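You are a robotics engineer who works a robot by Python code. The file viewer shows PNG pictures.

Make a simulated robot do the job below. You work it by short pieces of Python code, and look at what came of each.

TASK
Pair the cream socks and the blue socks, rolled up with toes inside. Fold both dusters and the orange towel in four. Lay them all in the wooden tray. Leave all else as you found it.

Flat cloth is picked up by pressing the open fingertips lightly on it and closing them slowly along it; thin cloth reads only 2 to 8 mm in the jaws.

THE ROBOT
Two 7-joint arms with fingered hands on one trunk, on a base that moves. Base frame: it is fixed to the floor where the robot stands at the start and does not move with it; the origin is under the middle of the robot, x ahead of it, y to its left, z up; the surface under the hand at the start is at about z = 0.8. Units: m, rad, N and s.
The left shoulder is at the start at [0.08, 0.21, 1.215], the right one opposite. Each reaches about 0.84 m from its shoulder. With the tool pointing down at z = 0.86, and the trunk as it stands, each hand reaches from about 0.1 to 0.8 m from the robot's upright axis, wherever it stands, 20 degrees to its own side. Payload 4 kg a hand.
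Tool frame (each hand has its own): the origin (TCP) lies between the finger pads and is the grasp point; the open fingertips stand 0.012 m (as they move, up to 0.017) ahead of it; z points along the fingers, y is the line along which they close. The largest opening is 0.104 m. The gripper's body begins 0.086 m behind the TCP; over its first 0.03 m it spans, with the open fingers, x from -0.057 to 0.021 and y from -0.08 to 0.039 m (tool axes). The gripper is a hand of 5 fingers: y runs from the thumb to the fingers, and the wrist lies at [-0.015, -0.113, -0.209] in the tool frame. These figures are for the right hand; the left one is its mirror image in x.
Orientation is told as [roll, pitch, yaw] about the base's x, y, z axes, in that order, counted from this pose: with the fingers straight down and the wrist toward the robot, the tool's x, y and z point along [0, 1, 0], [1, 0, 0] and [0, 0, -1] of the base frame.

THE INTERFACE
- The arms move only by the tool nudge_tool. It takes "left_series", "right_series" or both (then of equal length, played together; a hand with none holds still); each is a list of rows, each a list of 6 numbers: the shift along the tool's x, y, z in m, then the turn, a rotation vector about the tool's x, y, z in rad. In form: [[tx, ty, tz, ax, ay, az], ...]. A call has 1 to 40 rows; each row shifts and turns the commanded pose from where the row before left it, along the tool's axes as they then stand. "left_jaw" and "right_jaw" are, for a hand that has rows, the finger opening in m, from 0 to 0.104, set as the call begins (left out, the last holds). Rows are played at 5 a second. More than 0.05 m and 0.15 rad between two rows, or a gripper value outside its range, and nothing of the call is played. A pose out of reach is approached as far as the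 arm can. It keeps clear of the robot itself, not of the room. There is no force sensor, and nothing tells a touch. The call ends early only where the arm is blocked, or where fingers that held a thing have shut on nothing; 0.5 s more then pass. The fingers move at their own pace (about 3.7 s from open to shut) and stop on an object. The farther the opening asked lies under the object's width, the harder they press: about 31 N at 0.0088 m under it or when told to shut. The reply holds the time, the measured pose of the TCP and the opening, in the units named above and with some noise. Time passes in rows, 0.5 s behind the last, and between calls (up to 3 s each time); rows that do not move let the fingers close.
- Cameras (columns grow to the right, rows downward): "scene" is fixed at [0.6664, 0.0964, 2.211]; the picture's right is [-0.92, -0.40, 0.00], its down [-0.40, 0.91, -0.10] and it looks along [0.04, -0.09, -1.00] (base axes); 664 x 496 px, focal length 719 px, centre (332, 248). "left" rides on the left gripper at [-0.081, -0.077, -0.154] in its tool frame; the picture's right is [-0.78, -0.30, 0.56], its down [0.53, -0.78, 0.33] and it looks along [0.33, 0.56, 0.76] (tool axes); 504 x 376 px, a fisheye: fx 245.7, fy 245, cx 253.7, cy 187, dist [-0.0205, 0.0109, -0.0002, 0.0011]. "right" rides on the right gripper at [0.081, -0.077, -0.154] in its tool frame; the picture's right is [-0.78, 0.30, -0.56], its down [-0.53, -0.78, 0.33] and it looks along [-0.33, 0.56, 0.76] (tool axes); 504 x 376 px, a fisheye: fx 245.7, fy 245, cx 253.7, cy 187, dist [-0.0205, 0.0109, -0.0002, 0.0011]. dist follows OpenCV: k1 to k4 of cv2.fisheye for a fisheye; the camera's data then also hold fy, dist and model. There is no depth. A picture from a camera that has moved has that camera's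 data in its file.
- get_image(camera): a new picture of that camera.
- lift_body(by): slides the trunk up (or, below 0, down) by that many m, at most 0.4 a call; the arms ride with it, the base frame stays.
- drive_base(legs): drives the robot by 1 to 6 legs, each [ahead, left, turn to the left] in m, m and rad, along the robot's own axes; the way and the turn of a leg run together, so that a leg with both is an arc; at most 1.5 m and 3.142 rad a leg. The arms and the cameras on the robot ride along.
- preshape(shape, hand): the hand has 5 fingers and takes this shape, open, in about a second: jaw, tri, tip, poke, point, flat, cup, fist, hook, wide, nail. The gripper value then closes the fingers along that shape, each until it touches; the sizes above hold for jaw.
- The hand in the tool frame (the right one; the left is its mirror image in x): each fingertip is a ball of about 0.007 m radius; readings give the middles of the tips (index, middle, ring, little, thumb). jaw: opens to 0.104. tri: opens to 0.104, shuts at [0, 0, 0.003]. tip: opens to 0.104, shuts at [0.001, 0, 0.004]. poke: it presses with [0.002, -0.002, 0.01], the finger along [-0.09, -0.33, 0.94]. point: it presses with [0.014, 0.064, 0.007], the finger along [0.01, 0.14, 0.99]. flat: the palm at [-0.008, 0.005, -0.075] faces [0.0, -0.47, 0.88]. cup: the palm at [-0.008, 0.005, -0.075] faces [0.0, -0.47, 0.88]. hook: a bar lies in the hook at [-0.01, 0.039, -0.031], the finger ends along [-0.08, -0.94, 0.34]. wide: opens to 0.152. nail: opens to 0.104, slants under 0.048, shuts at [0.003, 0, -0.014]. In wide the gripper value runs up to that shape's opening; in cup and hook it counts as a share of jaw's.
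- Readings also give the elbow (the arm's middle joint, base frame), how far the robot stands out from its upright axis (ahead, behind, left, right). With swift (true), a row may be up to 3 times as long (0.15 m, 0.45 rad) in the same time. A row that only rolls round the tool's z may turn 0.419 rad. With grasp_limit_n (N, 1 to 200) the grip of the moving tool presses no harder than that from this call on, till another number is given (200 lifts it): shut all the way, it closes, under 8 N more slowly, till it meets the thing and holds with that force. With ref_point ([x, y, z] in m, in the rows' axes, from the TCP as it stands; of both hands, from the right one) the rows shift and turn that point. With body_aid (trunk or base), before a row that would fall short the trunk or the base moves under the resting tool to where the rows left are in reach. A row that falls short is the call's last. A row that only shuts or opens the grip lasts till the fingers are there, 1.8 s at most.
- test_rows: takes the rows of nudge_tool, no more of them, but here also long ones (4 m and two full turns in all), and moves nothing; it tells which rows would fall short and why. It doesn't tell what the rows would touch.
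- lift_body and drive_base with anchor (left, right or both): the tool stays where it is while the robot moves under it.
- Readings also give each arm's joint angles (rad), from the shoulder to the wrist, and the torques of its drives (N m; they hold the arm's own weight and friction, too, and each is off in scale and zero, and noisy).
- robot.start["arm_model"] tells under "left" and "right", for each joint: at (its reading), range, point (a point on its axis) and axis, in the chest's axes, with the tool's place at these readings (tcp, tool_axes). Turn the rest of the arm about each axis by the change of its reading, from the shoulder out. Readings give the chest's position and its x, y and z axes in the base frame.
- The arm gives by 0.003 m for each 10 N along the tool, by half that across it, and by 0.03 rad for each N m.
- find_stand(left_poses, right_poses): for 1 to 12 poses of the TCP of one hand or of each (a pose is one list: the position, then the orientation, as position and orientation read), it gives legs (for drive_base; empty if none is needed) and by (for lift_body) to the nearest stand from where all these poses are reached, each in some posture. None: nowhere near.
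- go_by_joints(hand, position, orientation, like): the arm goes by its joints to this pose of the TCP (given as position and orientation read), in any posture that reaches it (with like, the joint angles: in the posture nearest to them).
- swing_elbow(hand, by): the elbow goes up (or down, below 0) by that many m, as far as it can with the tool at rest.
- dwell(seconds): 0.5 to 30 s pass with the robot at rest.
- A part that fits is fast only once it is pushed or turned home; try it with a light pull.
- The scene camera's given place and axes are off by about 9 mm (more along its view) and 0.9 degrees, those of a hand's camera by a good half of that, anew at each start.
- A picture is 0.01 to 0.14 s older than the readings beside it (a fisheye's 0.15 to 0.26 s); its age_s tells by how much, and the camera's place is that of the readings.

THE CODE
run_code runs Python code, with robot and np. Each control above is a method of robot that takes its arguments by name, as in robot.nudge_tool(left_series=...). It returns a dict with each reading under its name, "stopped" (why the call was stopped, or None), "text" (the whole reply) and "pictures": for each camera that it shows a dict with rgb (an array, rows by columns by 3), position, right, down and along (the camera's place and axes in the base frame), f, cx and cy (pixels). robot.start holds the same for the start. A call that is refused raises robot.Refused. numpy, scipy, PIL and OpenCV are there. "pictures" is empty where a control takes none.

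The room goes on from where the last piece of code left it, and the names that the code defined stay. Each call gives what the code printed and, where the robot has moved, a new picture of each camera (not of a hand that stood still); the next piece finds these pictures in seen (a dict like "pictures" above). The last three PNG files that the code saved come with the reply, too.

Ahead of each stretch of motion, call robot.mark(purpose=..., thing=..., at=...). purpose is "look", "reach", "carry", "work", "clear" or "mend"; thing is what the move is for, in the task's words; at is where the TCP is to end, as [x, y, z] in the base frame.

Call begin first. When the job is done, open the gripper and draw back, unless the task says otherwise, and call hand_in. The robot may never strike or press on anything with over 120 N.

Request:
begin()

```text
The code runs in /workdir/runs/start0.
time: 0.0
left_position: [0.4218, 0.2194, 0.9984]
left_orientation: [-0.002, 0.002, 0.0]
left_opening: 0.1037
left_shape: jaw
left_fingertips: [[-0.0065, 0.0579, 0.0029], [0.0108, 0.0592, 0.0033], [0.0285, 0.0602, -0.0003], [0.0436, 0.0572, -0.0189], [-0.0001, -0.059, 0.0021]]
left_joint angles: [1.121, 0.927, -1.236, 2.232, 0.695, -1.716, 0.688]
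left_joint torques: [0.56, 7.88, 2.74, 1.9, -0.47, 0.58, -0.15]
left_elbow: [0.166, 0.431, 1.03]
right_position: [0.5549, -0.2073, 0.9684]
right_orientation: [-0.002, 0.0, 0.002]
right_opening: 0.1037
right_shape: jaw
right_fingertips: [[0.0065, 0.0584, 0.0035], [-0.0108, 0.0592, 0.0038], [-0.0279, 0.0601, -0.0003], [-0.0433, 0.0564, -0.0192], [0.0003, -0.0589, 0.0023]]
right_joint angles: [0.106, 0.611, -0.094, 1.723, 0.061, -1.681, 0.014]
right_joint torques: [-0.22, 11.71, -0.12, 5.22, -0.03, 0.89, -0.06]
right_elbow: [0.235, -0.228, 0.958]
trunk travel left (down, up): [-0.59, 0.25]
robot x, y, heading: [-0.0003, 0.0013, 0.003]
stands out: [0.63, 0.27, 0.51, 0.28]
chest position: [0.0029, 0.0006, 1.2149]
chest axes: [[1.0, 0.0, -0.0024], [0.0, 1.0, -0.0005], [0.0024, 0.0005, 1.0]]
at 0 s; pictures: scene, right, left
```

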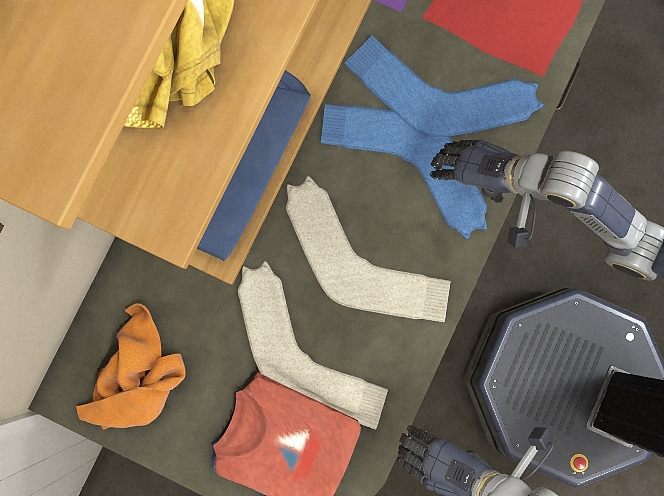

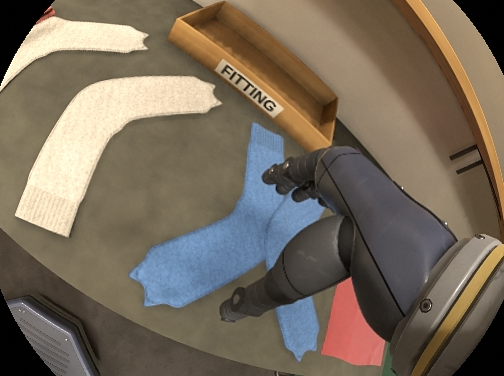

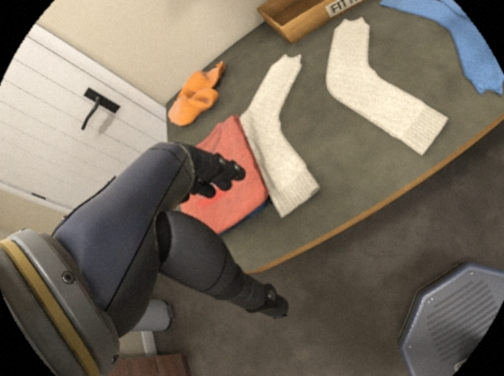

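```python
import numpy as np, cv2, json
from PIL import Image
st=robot.start
print(st.keys())
for k,v in st['pictures'].items():
    print(k,{a:b for a,b in v.items() if a!='rgb'})
    im=Image.fromarray(v['rgb']); im.resize((im.width*2 if k=='scene' else im.width*3,im.height*2 if k=='scene' else im.height*3),Image.LANCZOS).save(f'{k}0.png')
print(st['arm_model'])
print(st['text'])
```

```text
dict_keys(['stopped', 'text', 'time', 'left_position', 'left_orientation', 'left_opening', 'left_shape', 'left_fingertips', 'left_joint angles', 'left_joint torques', 'left_elbow', 'right_position', 'right_orientation', 'right_opening', 'right_shape', 'right_fingertips', 'right_joint angles', 'right_joint torques', 'right_elbow', 'trunk travel left (down, up)', 'robot x, y, heading', 'stands out', 'chest position', 'chest axes', 'pictures', 'arm_model'])
scene {'position': array([0.6664, 0.0964, 2.211 ]), 'right': array([-0.9159, -0.4015,  0.    ]), 'down': array([-0.3996,  0.9116, -0.0963]), 'along': array([ 0.0387, -0.0882, -0.9953]), 'f': 719.1, 'cx': 332.0, 'cy': 248.0, 'age_s': 0.016}
right {'position': array([ 0.4774, -0.1261,  1.122 ]), 'right': array([ 0.2971, -0.7741,  0.559 ]), 'down': array([-0.7757, -0.5371, -0.3314]), 'along': array([ 0.5568, -0.3352, -0.76  ]), 'f': 245.7, 'cx': 253.7, 'cy': 187.0, 'fy': 245.0, 'dist': array([-0.0205,  0.0109, -0.0002,  0.0011]), 'model': 'fisheye', 'age_s': 0.229}
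left {'position': array([0.3453, 0.1377, 1.153 ]), 'right': array([-0.2971, -0.7773, -0.5544]), 'down': array([-0.7777,  0.534 , -0.3319]), 'along': array([ 0.5541,  0.3326, -0.7632]), 'f': 245.7, 'cx': 253.7, 'cy': 187.0, 'fy': 245.0, 'dist': array([-0.0205,  0.0109, -0.0002,  0.0011]), 'model': 'fisheye', 'age_s': 0.214}
{'left': {'at': [1.12033, 0.92694, -1.23604, 2.23297, 0.69412, -1.71583, 0.68731], 'range': [[-1.8675, 1.8675], [-1.15192, 2.16421], [-2.56563, 2.56563], [0.03491, 2.56563], [-2.86234, 2.86234], [-2.00713, 2.00713], [-3.00197, 3.00197]], 'point': [[0.077, 0.2094, 0.0704], [0.0771, 0.2094, 0.0004], [0.1086, 0.2743, -0.0535], [0.1633, 0.4302, -0.1846], [0.1965, 0.3615, -0.123], [0.3031, 0.2335, -0.0053], [0.3454, 0.2335, -0.0611]], 'axis': [[-0.0024, -0.0005, 1.0], [0.9002, -0.4354, 0.0019], [-0.3497, -0.7203, 0.5991], [0.0507, -0.6531, -0.7556], [-0.5227, 0.6273, -0.5773], [-0.5054, -0.7733, -0.3827], [-0.6037, 0.0, 0.7972]], 'slides': [False, False, False, False, False, False, False], 'tcp': [0.4171, 0.2185, -0.2142], 'tool_axes': [[-0.0004, 1.0, -0.0004], [1.0, 0.0004, 0.0024], [0.0024, -0.0004, -1.0]]}, 'right': {'at': [0.10664, 0.61052, -0.09355, 1.72229, 0.06109, -1.68093, 0.01309], 'range': [[-1.8675, 1.8675], [-1.15192, 2.16421], [-2.56563, 2.56563], [0.03491, 2.56563], [-2.86234, 2.86234], [-2.00713, 2.00713], [-3.00197, 3.00197]], 'point': [[0.077, -0.2106, 0.0702], [0.0771, -0.2106, 0.0002], [0.1286, -0.216, -0.0734], [0.2323, -0.2289, -0.2567], [0.2881, -0.2262, -0.176], [0.4357, -0.2232, -0.0353], [0.4782, -0.2231, -0.091]], 'axis': [[0.0024, 0.0005, -1.0], [-0.1064, -0.9943, -0.0007], [0.572, -0.0606, -0.818], [-0.0299, -0.9981, 0.0531], [0.724, 0.015, 0.6897], [0.0123, -0.9999, 0.0089], [0.606, 0.0004, -0.7955]], 'slides': [False, False, False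, False, False, False, False], 'tcp': [0.5503, -0.2082, -0.244], 'tool_axes': [[-0.0018, 1.0, -0.0009], [1.0, 0.0018, 0.0052], [0.0052, -0.0009, -1.0]]}}
time: 0.0
left_position: [0.4218, 0.2194, 0.9984]
left_orientation: [-0.002, 0.002, 0.0]
left_opening: 0.1037
left_shape: jaw
left_fingertips: [[-0.0065, 0.0579, 0.0029], [0.0108, 0.0592, 0.0033], [0.0285, 0.0602, -0.0003], [0.0436, 0.0572, -0.0189], [-0.0001, -0.059, 0.0021]]
left_joint angles: [1.121, 0.927, -1.236, 2.232, 0.695, -1.716, 0.688]
left_joint torques: [0.56, 7.88, 2.74, 1.9, -0.47, 0.58, -0.15]
left_elbow: [0.166, 0.431, 1.03]
right_position: [0.5549, -0.2073, 0.9684]
right_orientation: [-0.002, 0.0, 0.002]
right_opening: 0.1037
right_shape: jaw
right_fingertips: [[0.0065, 0.0584, 0.0035], [-0.0108, 0.0592, 0.0038], [-0.0279, 0.0601, -0.0003], [-0.0433, 0.0564, -0.0192], [0.0003, -0.0589, 0.0023]]
right_joint angles: [0.106, 0.611, -0.094, 1.723, 0.061, -1.681, 0.014]
right_joint torques: [-0.22, 11.71, -0.12, 5.22, -0.03, 0.89, -0.06]
right_elbow: [0.235, -0.228, 0.958]
trunk travel left (down, up): [-0.59, 0.25]
robot x, y, heading: [-0.0003, 0.0013, 0.003]
stands out: [0.63, 0.27, 0.51, 0.28]
chest position: [0.0029, 0.0006, 1.2149]
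chest axes: [[1.0, 0.0, -0.0024], [0.0, 1.0, -0.0005], [0.0024, 0.0005, 1.0]]
at 0 s; pictures: scene0.png, right0.png, left0.png
```

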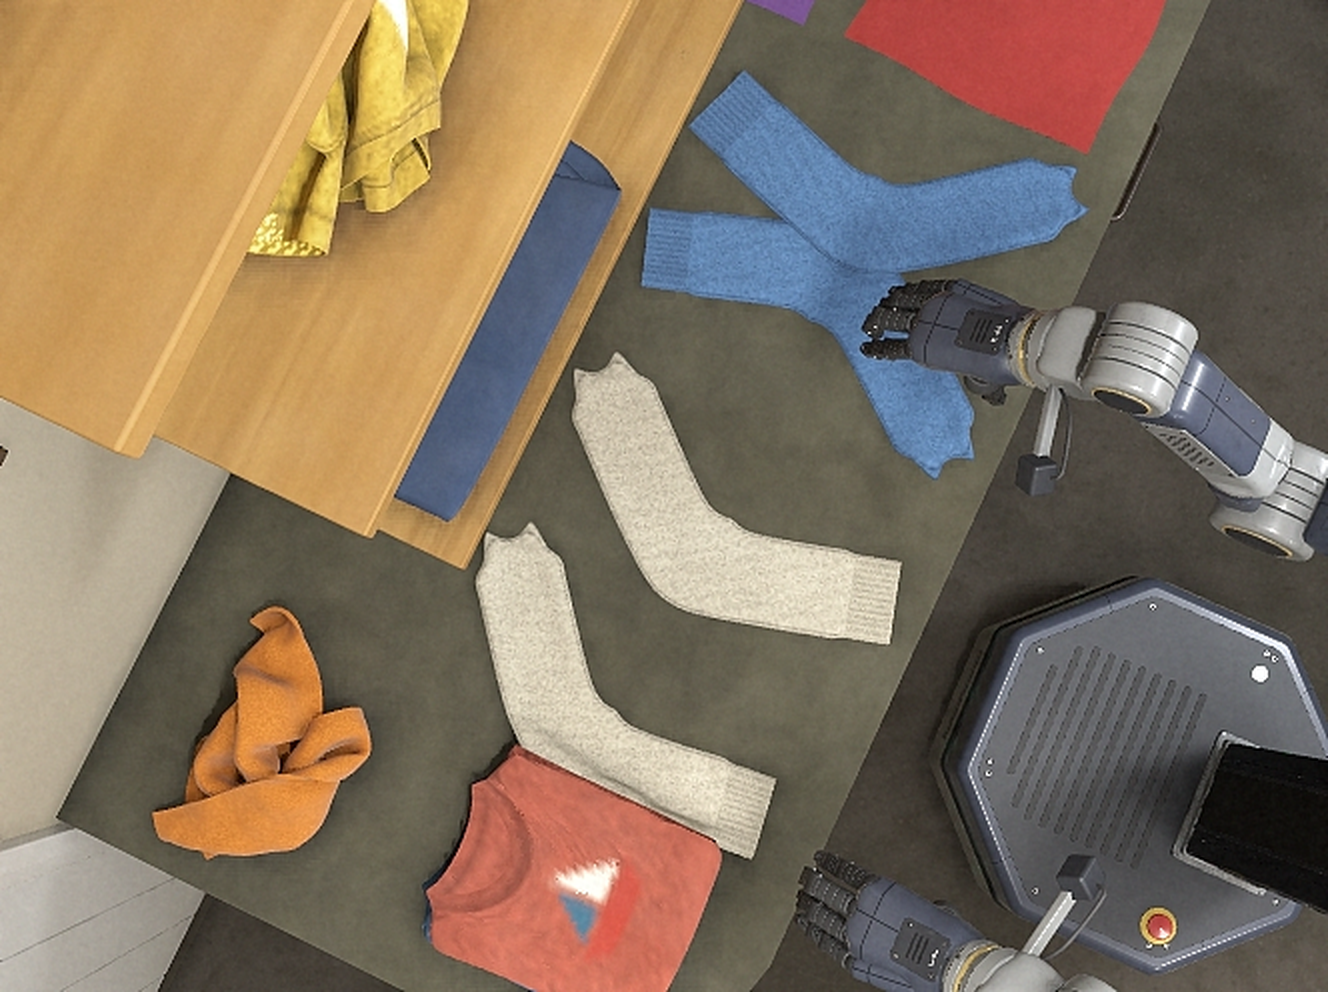

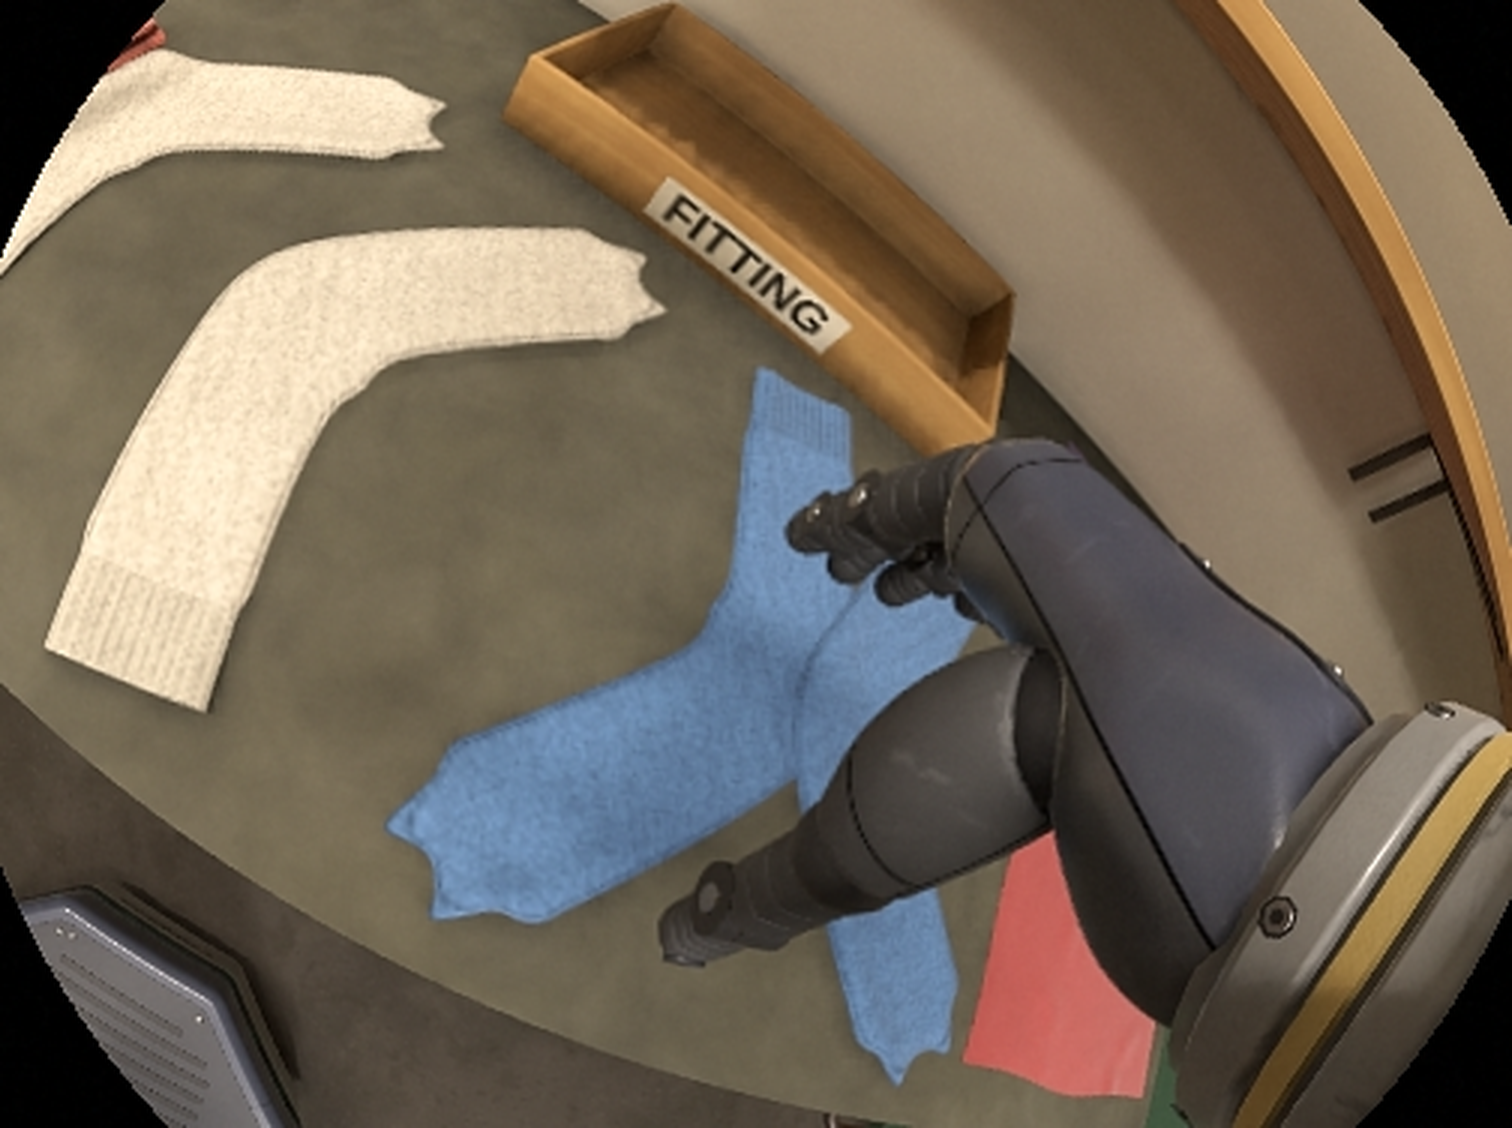

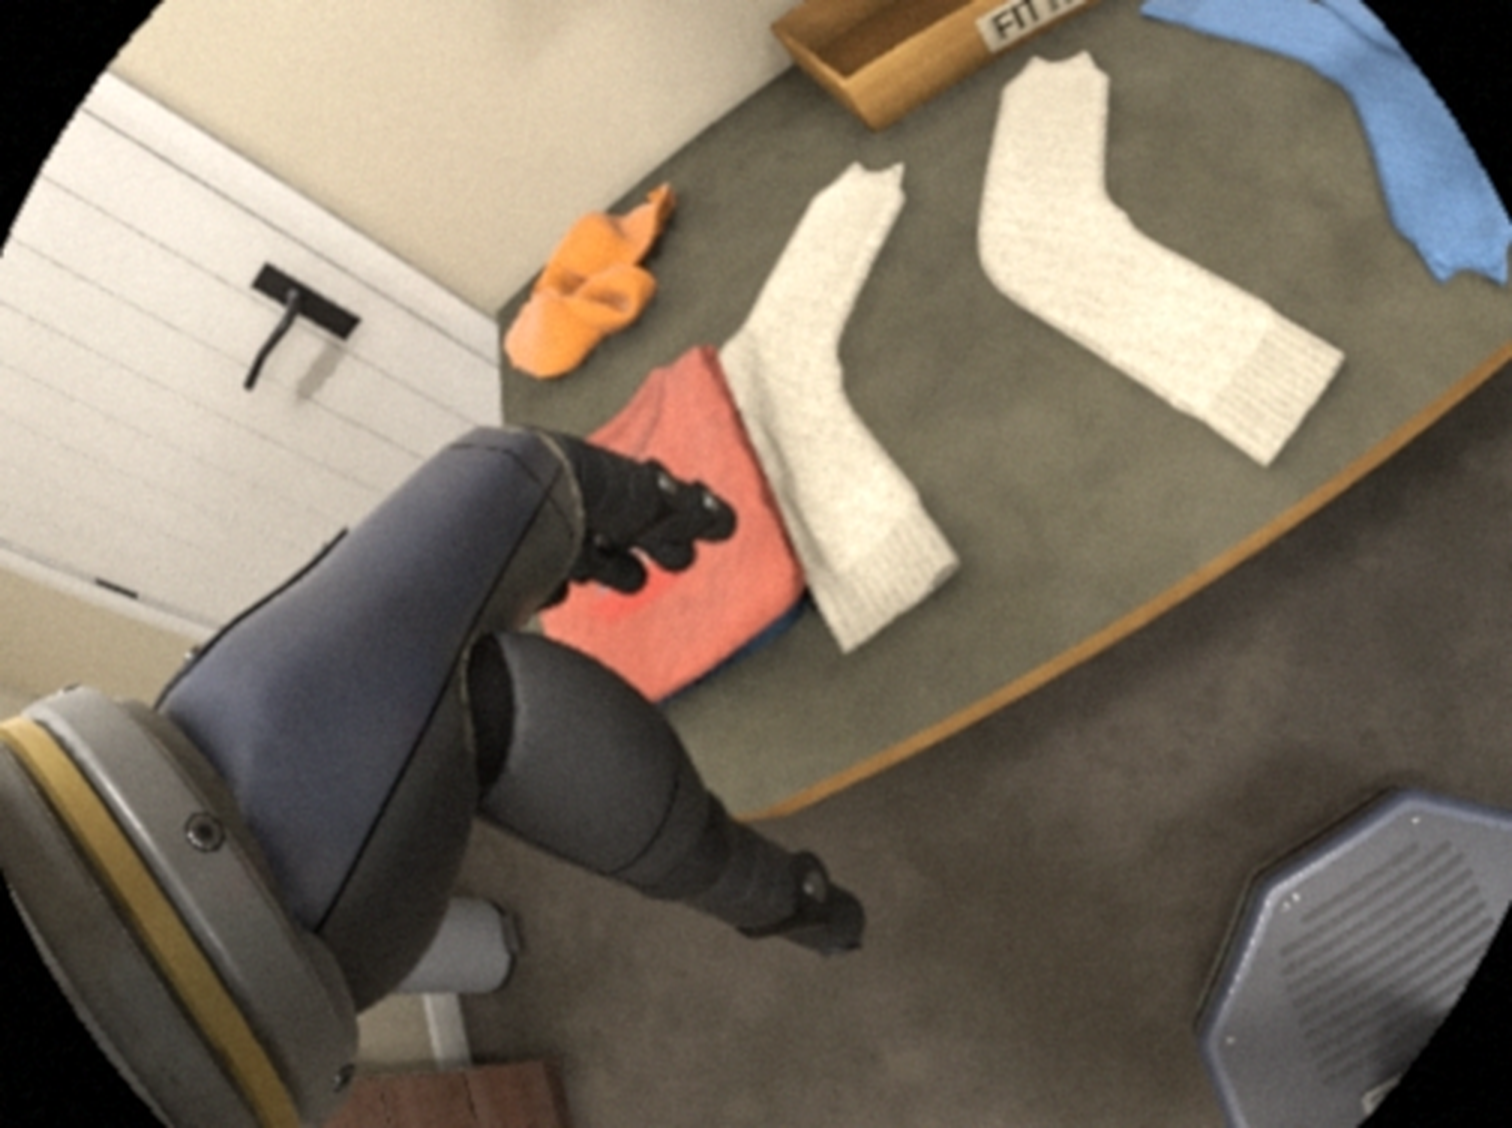

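```python
from PIL import ImageDraw
from scipy.spatial.transform import Rotation as Rot
def camR(c):
    R=np.array([c['right'],c['down'],c['along']],float)
    u,s,vt=np.linalg.svd(R); return u@vt
def proj(c,P):
    P=np.asarray(P,float); q=(P-np.array(c['position']))@camR(c).T
    if c.get('model')=='fisheye':
        r=np.hypot(q[...,0],q[...,1])+1e-12; th=np.arctan2(r,q[...,2]); k=c['dist']
        td=th*(1+k[0]*th**2+k[1]*th**4+k[2]*th**6+k[3]*th**8)
        td=np.where(th>1.45,100,td)
        return np.stack([c['f']*td*q[...,0]/r+c['cx'],c['fy']*td*q[...,1]/r+c['cy']],-1)
    return np.stack([c['f']*q[...,0]/q[...,2]+c['cx'],c['f']*q[...,1]/q[...,2]+c['cy']],-1)
def ray(c,u,v):
    if c.get('model')=='fisheye':
        x=(u-c['cx'])/c['f']; y=(v-c['cy'])/c['fy']; td=np.hypot(x,y)+1e-12; th=td; k=c['dist']
        for i in range(20): th=td/(1+k[0]*th**2+k[1]*th**4+k[2]*th**6+k[3]*th**8)
        d=np.array([np.sin(th)*x/td,np.sin(th)*y/td,np.cos(th)])
    else:
        d=np.array([(u-c['cx'])/c['f'],(v-c['cy'])/c['f'],1]); d/=np.linalg.norm(d)
    return d@camR(c)
def onz(c,u,v,z=0.8):
    d=ray(c,u,v); p=np.array(c['position']); return p+d*(z-p[2])/d[2]
def tri(*obs):
    A=np.zeros((3,3));b=np.zeros(3)
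    for c,u,v in obs:
        d=ray(c,u,v); M=np.eye(3)-np.outer(d,d); A+=M; b+=M@np.array(c['position'])
    P=np.linalg.solve(A,b)
    return P,[np.round(proj(c,P)-[u,v],1) for c,u,v in obs]
def ortho(c,x0,x1,y0,y1,z=0.8,s=1000,grid=0.05,name=None,pts=None):
    W=int((y1-y0)*s);H=int((x1-x0)*s)
    Y,X=np.meshgrid(y1-(np.arange(W)+.5)/s,x1-(np.arange(H)+.5)/s)
    uv=proj(c,np.stack([X,Y,np.full_like(X,z)],-1)).astype(np.float32)
    im=cv2.remap(c['rgb'],uv[...,0]-0.5,uv[...,1]-0.5,cv2.INTER_CUBIC)
    I=Image.fromarray(im); d=ImageDraw.Draw(I,'RGBA')
    if grid:
        for x in np.arange(np.ceil(x0/grid)*grid,x1,grid):
            d.line([(0,(x1-x)*s),(W,(x1-x)*s)],fill=(255,255,255,60)); d.text((2,(x1-x)*s),f'{x:.2f}',fill=(255,255,0,255))
        for y in np.arange(np.ceil(y0/grid)*grid,y1,grid):
            d.line([((y1-y)*s,0),((y1-y)*s,H)],fill=(255,255,255,60)); d.text(((y1-y)*s+2,2),f'{y:.2f}',fill=(255,255,0,255))
    if pts is not None:
        for p in pts:
            a,b=(y1-p[1])*s,(x1-p[0])*s; d.ellipse([a-3,b-3,a+3,b+3],outline=(255,0,255,255))
    if name: I.save(name)
    return I
P0=st['pictures']
ortho(P0['scene'],0.2,1.4,-0.8,0.7,name='o_s.png',s=900)
ortho(P0['right'],0.2,1.4,-1.0,0.5,name='o_r.png',s=900)
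ortho(P0['left'],0.2,1.4,-0.8,0.7,name='o_l.png',s=900)
S,Rr,L=P0['scene'],P0['right'],P0['left']
for nm,o in dict(
 cuffA1=[(S,900/2,562/2),(Rr,210/3,712/3),(L,1343/3,355/3)],
 cuffA2=[(S,891/2,643/2),(Rr,46/3,647/3),(L,1267/3,465/3)],
 toeA=[(S,618/2,352/2),(Rr,666/3,310/3),(L,1087/3,52/3)],
 toeB=[(S,531/2,522/2),(Rr,443/3,147/3),(L,903/3,163/3)],
 cuffB=[(S,752/2,858/2),(L,848/3,652/3)],
 blue=[(S,644/2,287/2),(Rr,760/3,367/3),(L,1142/3,12/3)],
 red=[(S,1089/2,152/2),(Rr,965/3,1062/3)],
 trayFLb=[(Rr,504/3,122/3),(L,877/3,130/3)],
 trayFLt=[(Rr,530/3,56/3),(L,845/3,80/3)],
 ).items(): print(nm,tri(*o))
```

```text
cuffA1 (array([ 0.49071033, -0.06162171,  0.80741035]), [array([-3.1, -1.6]), array([-3.6, -0.4]), array([3.3, 0.7])])
cuffA2 (array([0.46855673, 0.01577579, 0.80624128]), [array([-3.6, -1. ]), array([-3.1,  0.7]), array([3.2, 0.6])])
toeA (array([ 0.82329727, -0.13853641,  0.80919044]), [array([-2. ,  0.3]), array([-1.9, -1. ]), array([ 2.5, -0.8])])
toeB (array([0.83330675, 0.04837278, 0.80693184]), [array([-1.7, -0.4]), array([-2.1, -1.3]), array([ 2.5, -0.6])])
cuffB (array([0.5057908 , 0.25505855, 0.82109135]), [array([ 0. , -0.2]), array([-0.2,  0.2])])
blue (array([ 0.82583548, -0.20746281,  0.81514968]), [array([-2.1,  0.2]), array([-2.3, -0.9]), array([ 2.6, -1.1])])
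red (array([ 0.47400221, -0.51390877,  0.8120789 ]), [array([-2. , -0.3]), array([0. , 1.9])])
trayFLb (array([0.91678962, 0.04203625, 0.79210203]), [array([ 0.8, -1.7]), array([1.2, 1. ])])
trayFLt (array([0.90631024, 0.04233248, 0.85847653]), [array([ 0.8, -1.5]), array([1.1, 0.9])])
at 0 s; pictures: o_s.png, o_r.png, o_l.png
```

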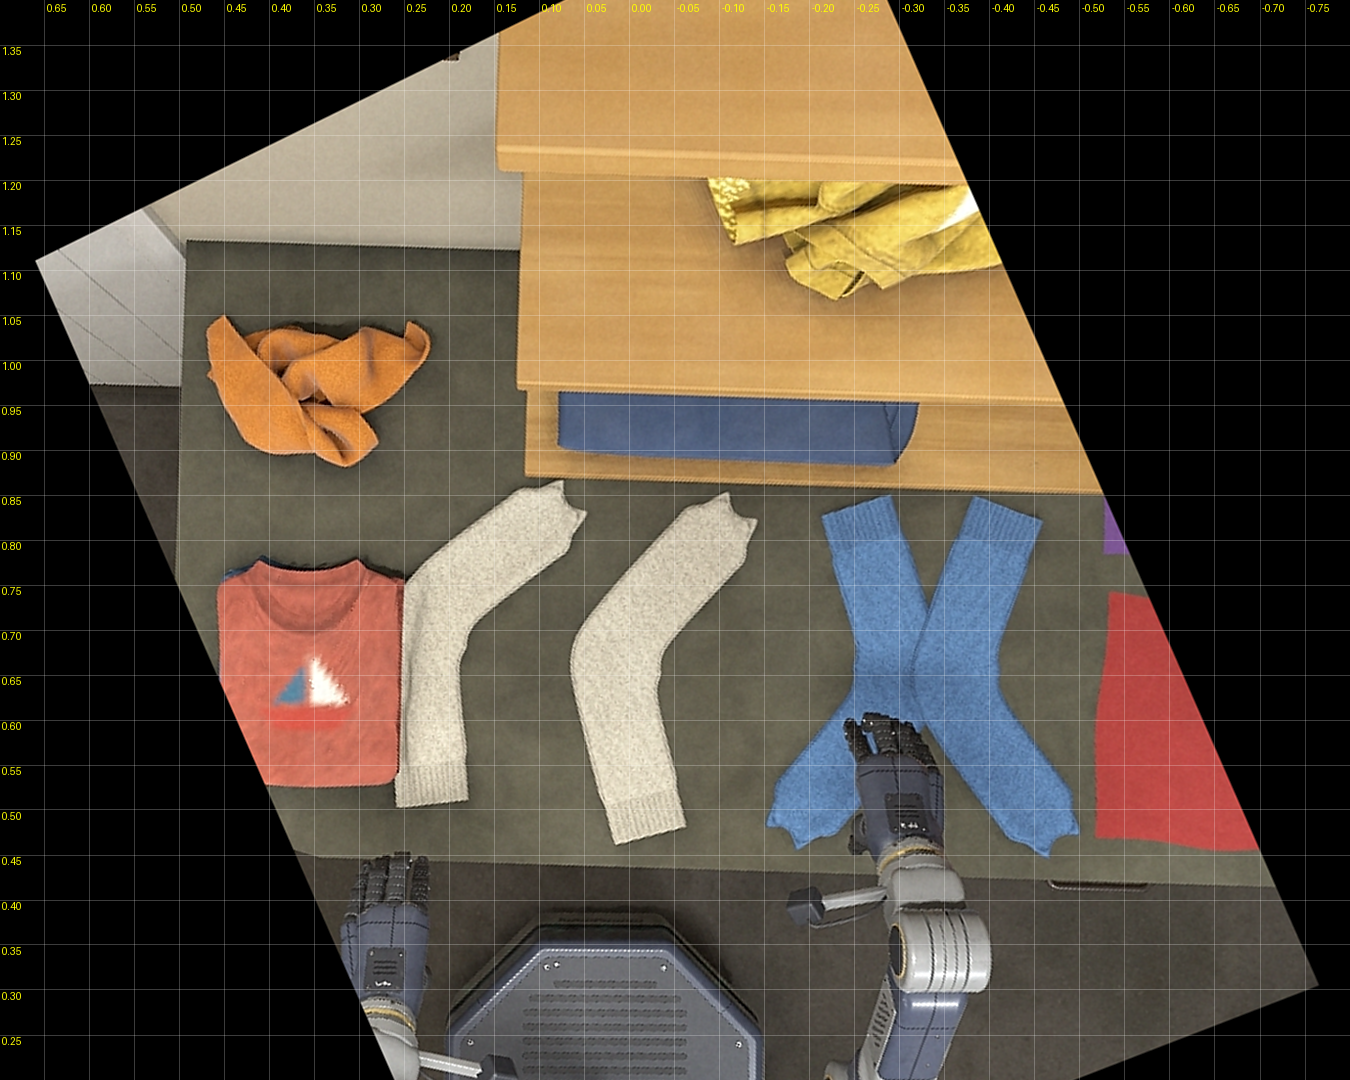

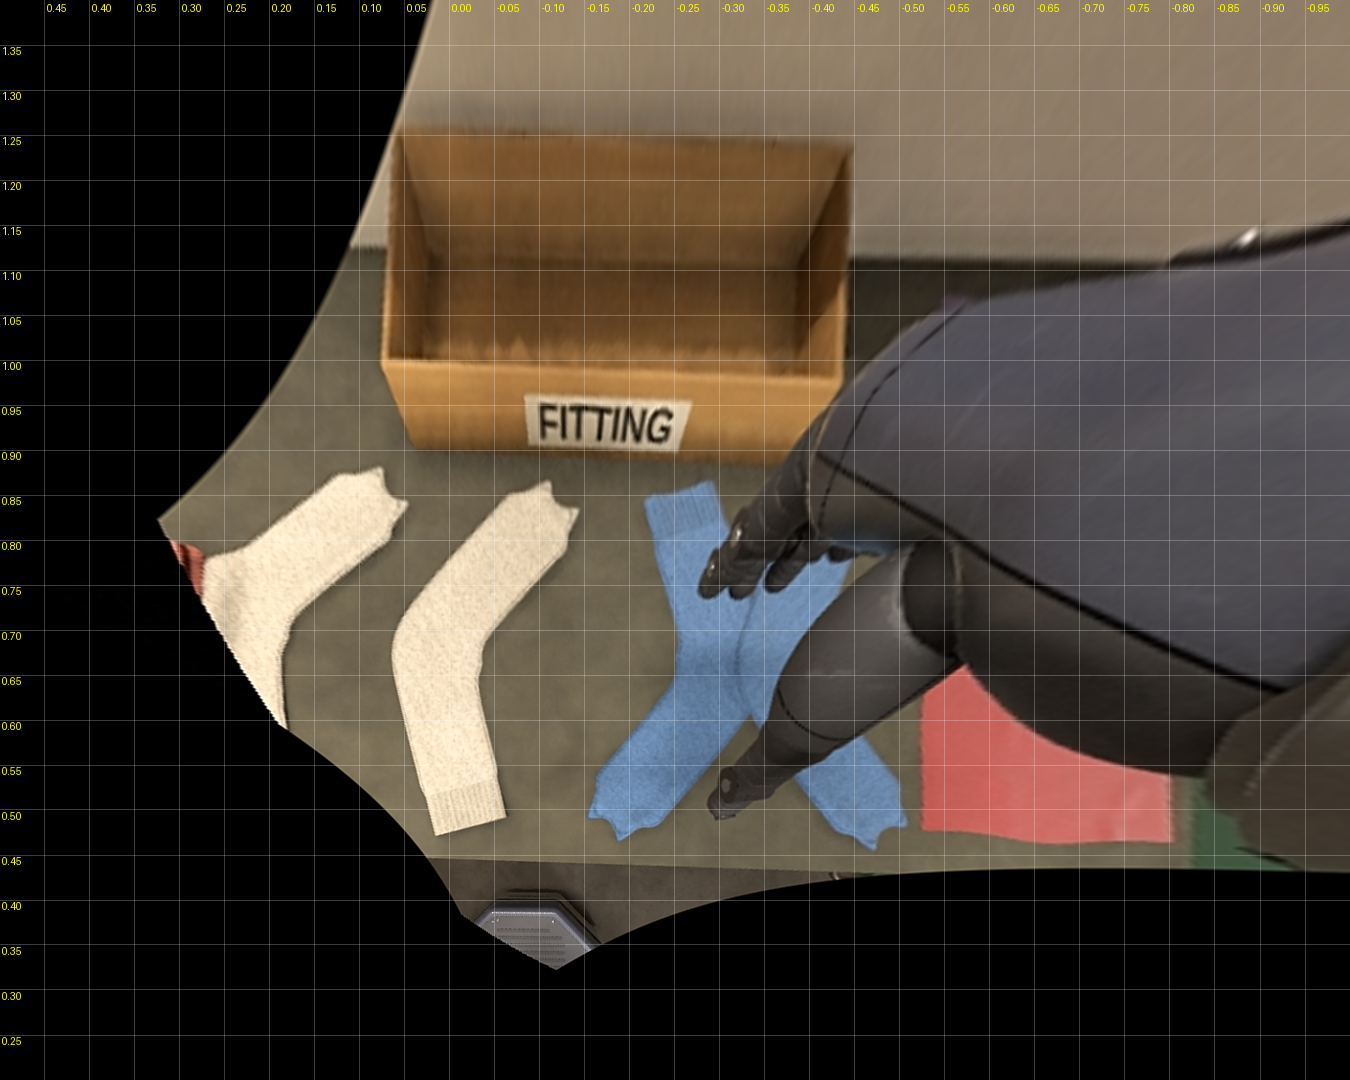

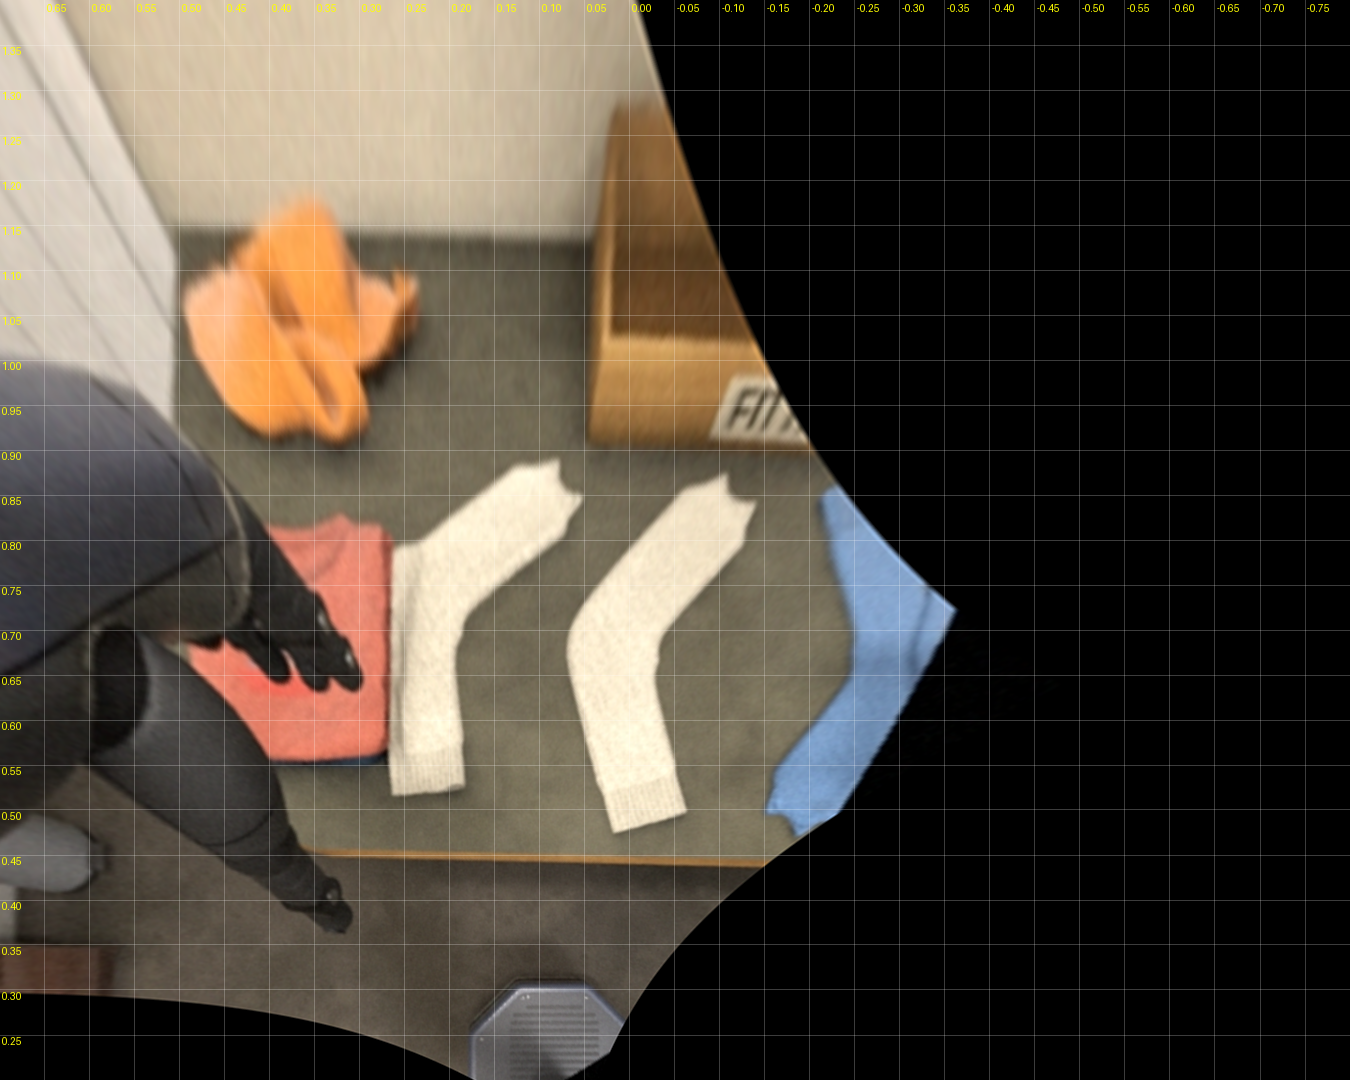

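```python
import time
# lowest shelf front edge: scene corner and right-camera edge
for z in [1.15,1.2,1.25,1.3,1.35]:
    print(z,'scene',onz(S,467/2,568/2,z).round(3),onz(S,742/2,0,z).round(3))
for (u,v) in [(1180,5),(1300,190),(1400,380),(1470,560),(1250,5),(1400,250),(1500,480)]:
    d=ray(Rr,u/3,v/3); p=Rr['position']
    print(u,v,d.round(3),[(p+d*(x-p[0])/d[0]).round(3) for x in (0.80,)])
print('base front',[onz(S,935/2,760/2,z).round(3) for z in (0,0.1,0.2)],[onz(S,1175/2,850/2,z).round(3) for z in (0.3,0.5)],[onz(S,1215/2,750/2,z).round(3) for z in (0.3,0.5)])
for nm,(u,v) in dict(FLt=(530,56),BLt=(672,3),BRt=(1015,293),FRt=(995,430),).items():
    print(nm,onz(Rr,u/3,v/3,0.862).round(3))
for nm,(u,v) in dict(FLb=(504,122),inBL=(650,52),inBR=(975,315)).items():
    print(nm,onz(Rr,u/3,v/3,0.80).round(3))
im=Image.fromarray(Rr['rgb']).crop((300,0,504,376)).resize((816,1504),Image.LANCZOS); im.save('c1.png')
im=Image.fromarray(S['rgb']).crop((220,160,470,440)).resize((1250,1400),Image.LANCZOS); im.save('c2.png')
print([m for m in dir(robot) if not m.startswith('_')])
```

```text
1.15 scene [0.819 0.11  1.15 ] [ 0.806 -0.372  1.15 ]
1.2 scene [0.812 0.109 1.2  ] [ 0.8  -0.35  1.2 ]
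1.25 scene [0.805 0.108 1.25 ] [ 0.793 -0.327  1.25 ]
1.3 scene [0.798 0.108 1.3  ] [ 0.786 -0.305  1.3  ]
1.35 scene [0.79  0.107 1.35 ] [ 0.78  -0.283  1.35 ]
1180 5 [ 0.974 -0.223  0.051] [array([ 0.8  , -0.2  ,  1.139])]
1300 190 [ 0.883 -0.469  0.032] [array([ 0.8  , -0.297,  1.134])]
1400 380 [ 0.735 -0.678  0.029] [array([ 0.8  , -0.424,  1.135])]
1470 560 [ 0.561 -0.827  0.032] [array([ 0.8  , -0.602,  1.141])]
1250 5 [ 0.956 -0.267  0.123] [array([ 0.8  , -0.216,  1.164])]
1400 250 [ 0.815 -0.569  0.108] [array([ 0.8  , -0.351,  1.165])]
1500 480 [ 0.616 -0.781  0.104] [array([ 0.8  , -0.535,  1.176])]
base front [array([0.214, 0.104, 0.   ]), array([0.235, 0.104, 0.1  ]), array([0.255, 0.103, 0.2  ])] [array([-0.056,  0.084,  0.3  ]), array([0.02 , 0.086, 0.5  ])] [array([-0.056, -0.057,  0.3  ]), array([ 0.019, -0.041,  0.5  ])]
FLt [0.894 0.038 0.862]
BLt [1.102 0.024 0.862]
BRt [ 1.091 -0.385  0.862]
FRt [ 0.884 -0.376  0.862]
FLb [0.9   0.035 0.8  ]
inBL [1.118 0.019 0.8  ]
inBR [ 1.119 -0.391  0.8  ]
['Refused', 'start']
at 0 s; pictures: c1.png, c2.png
```

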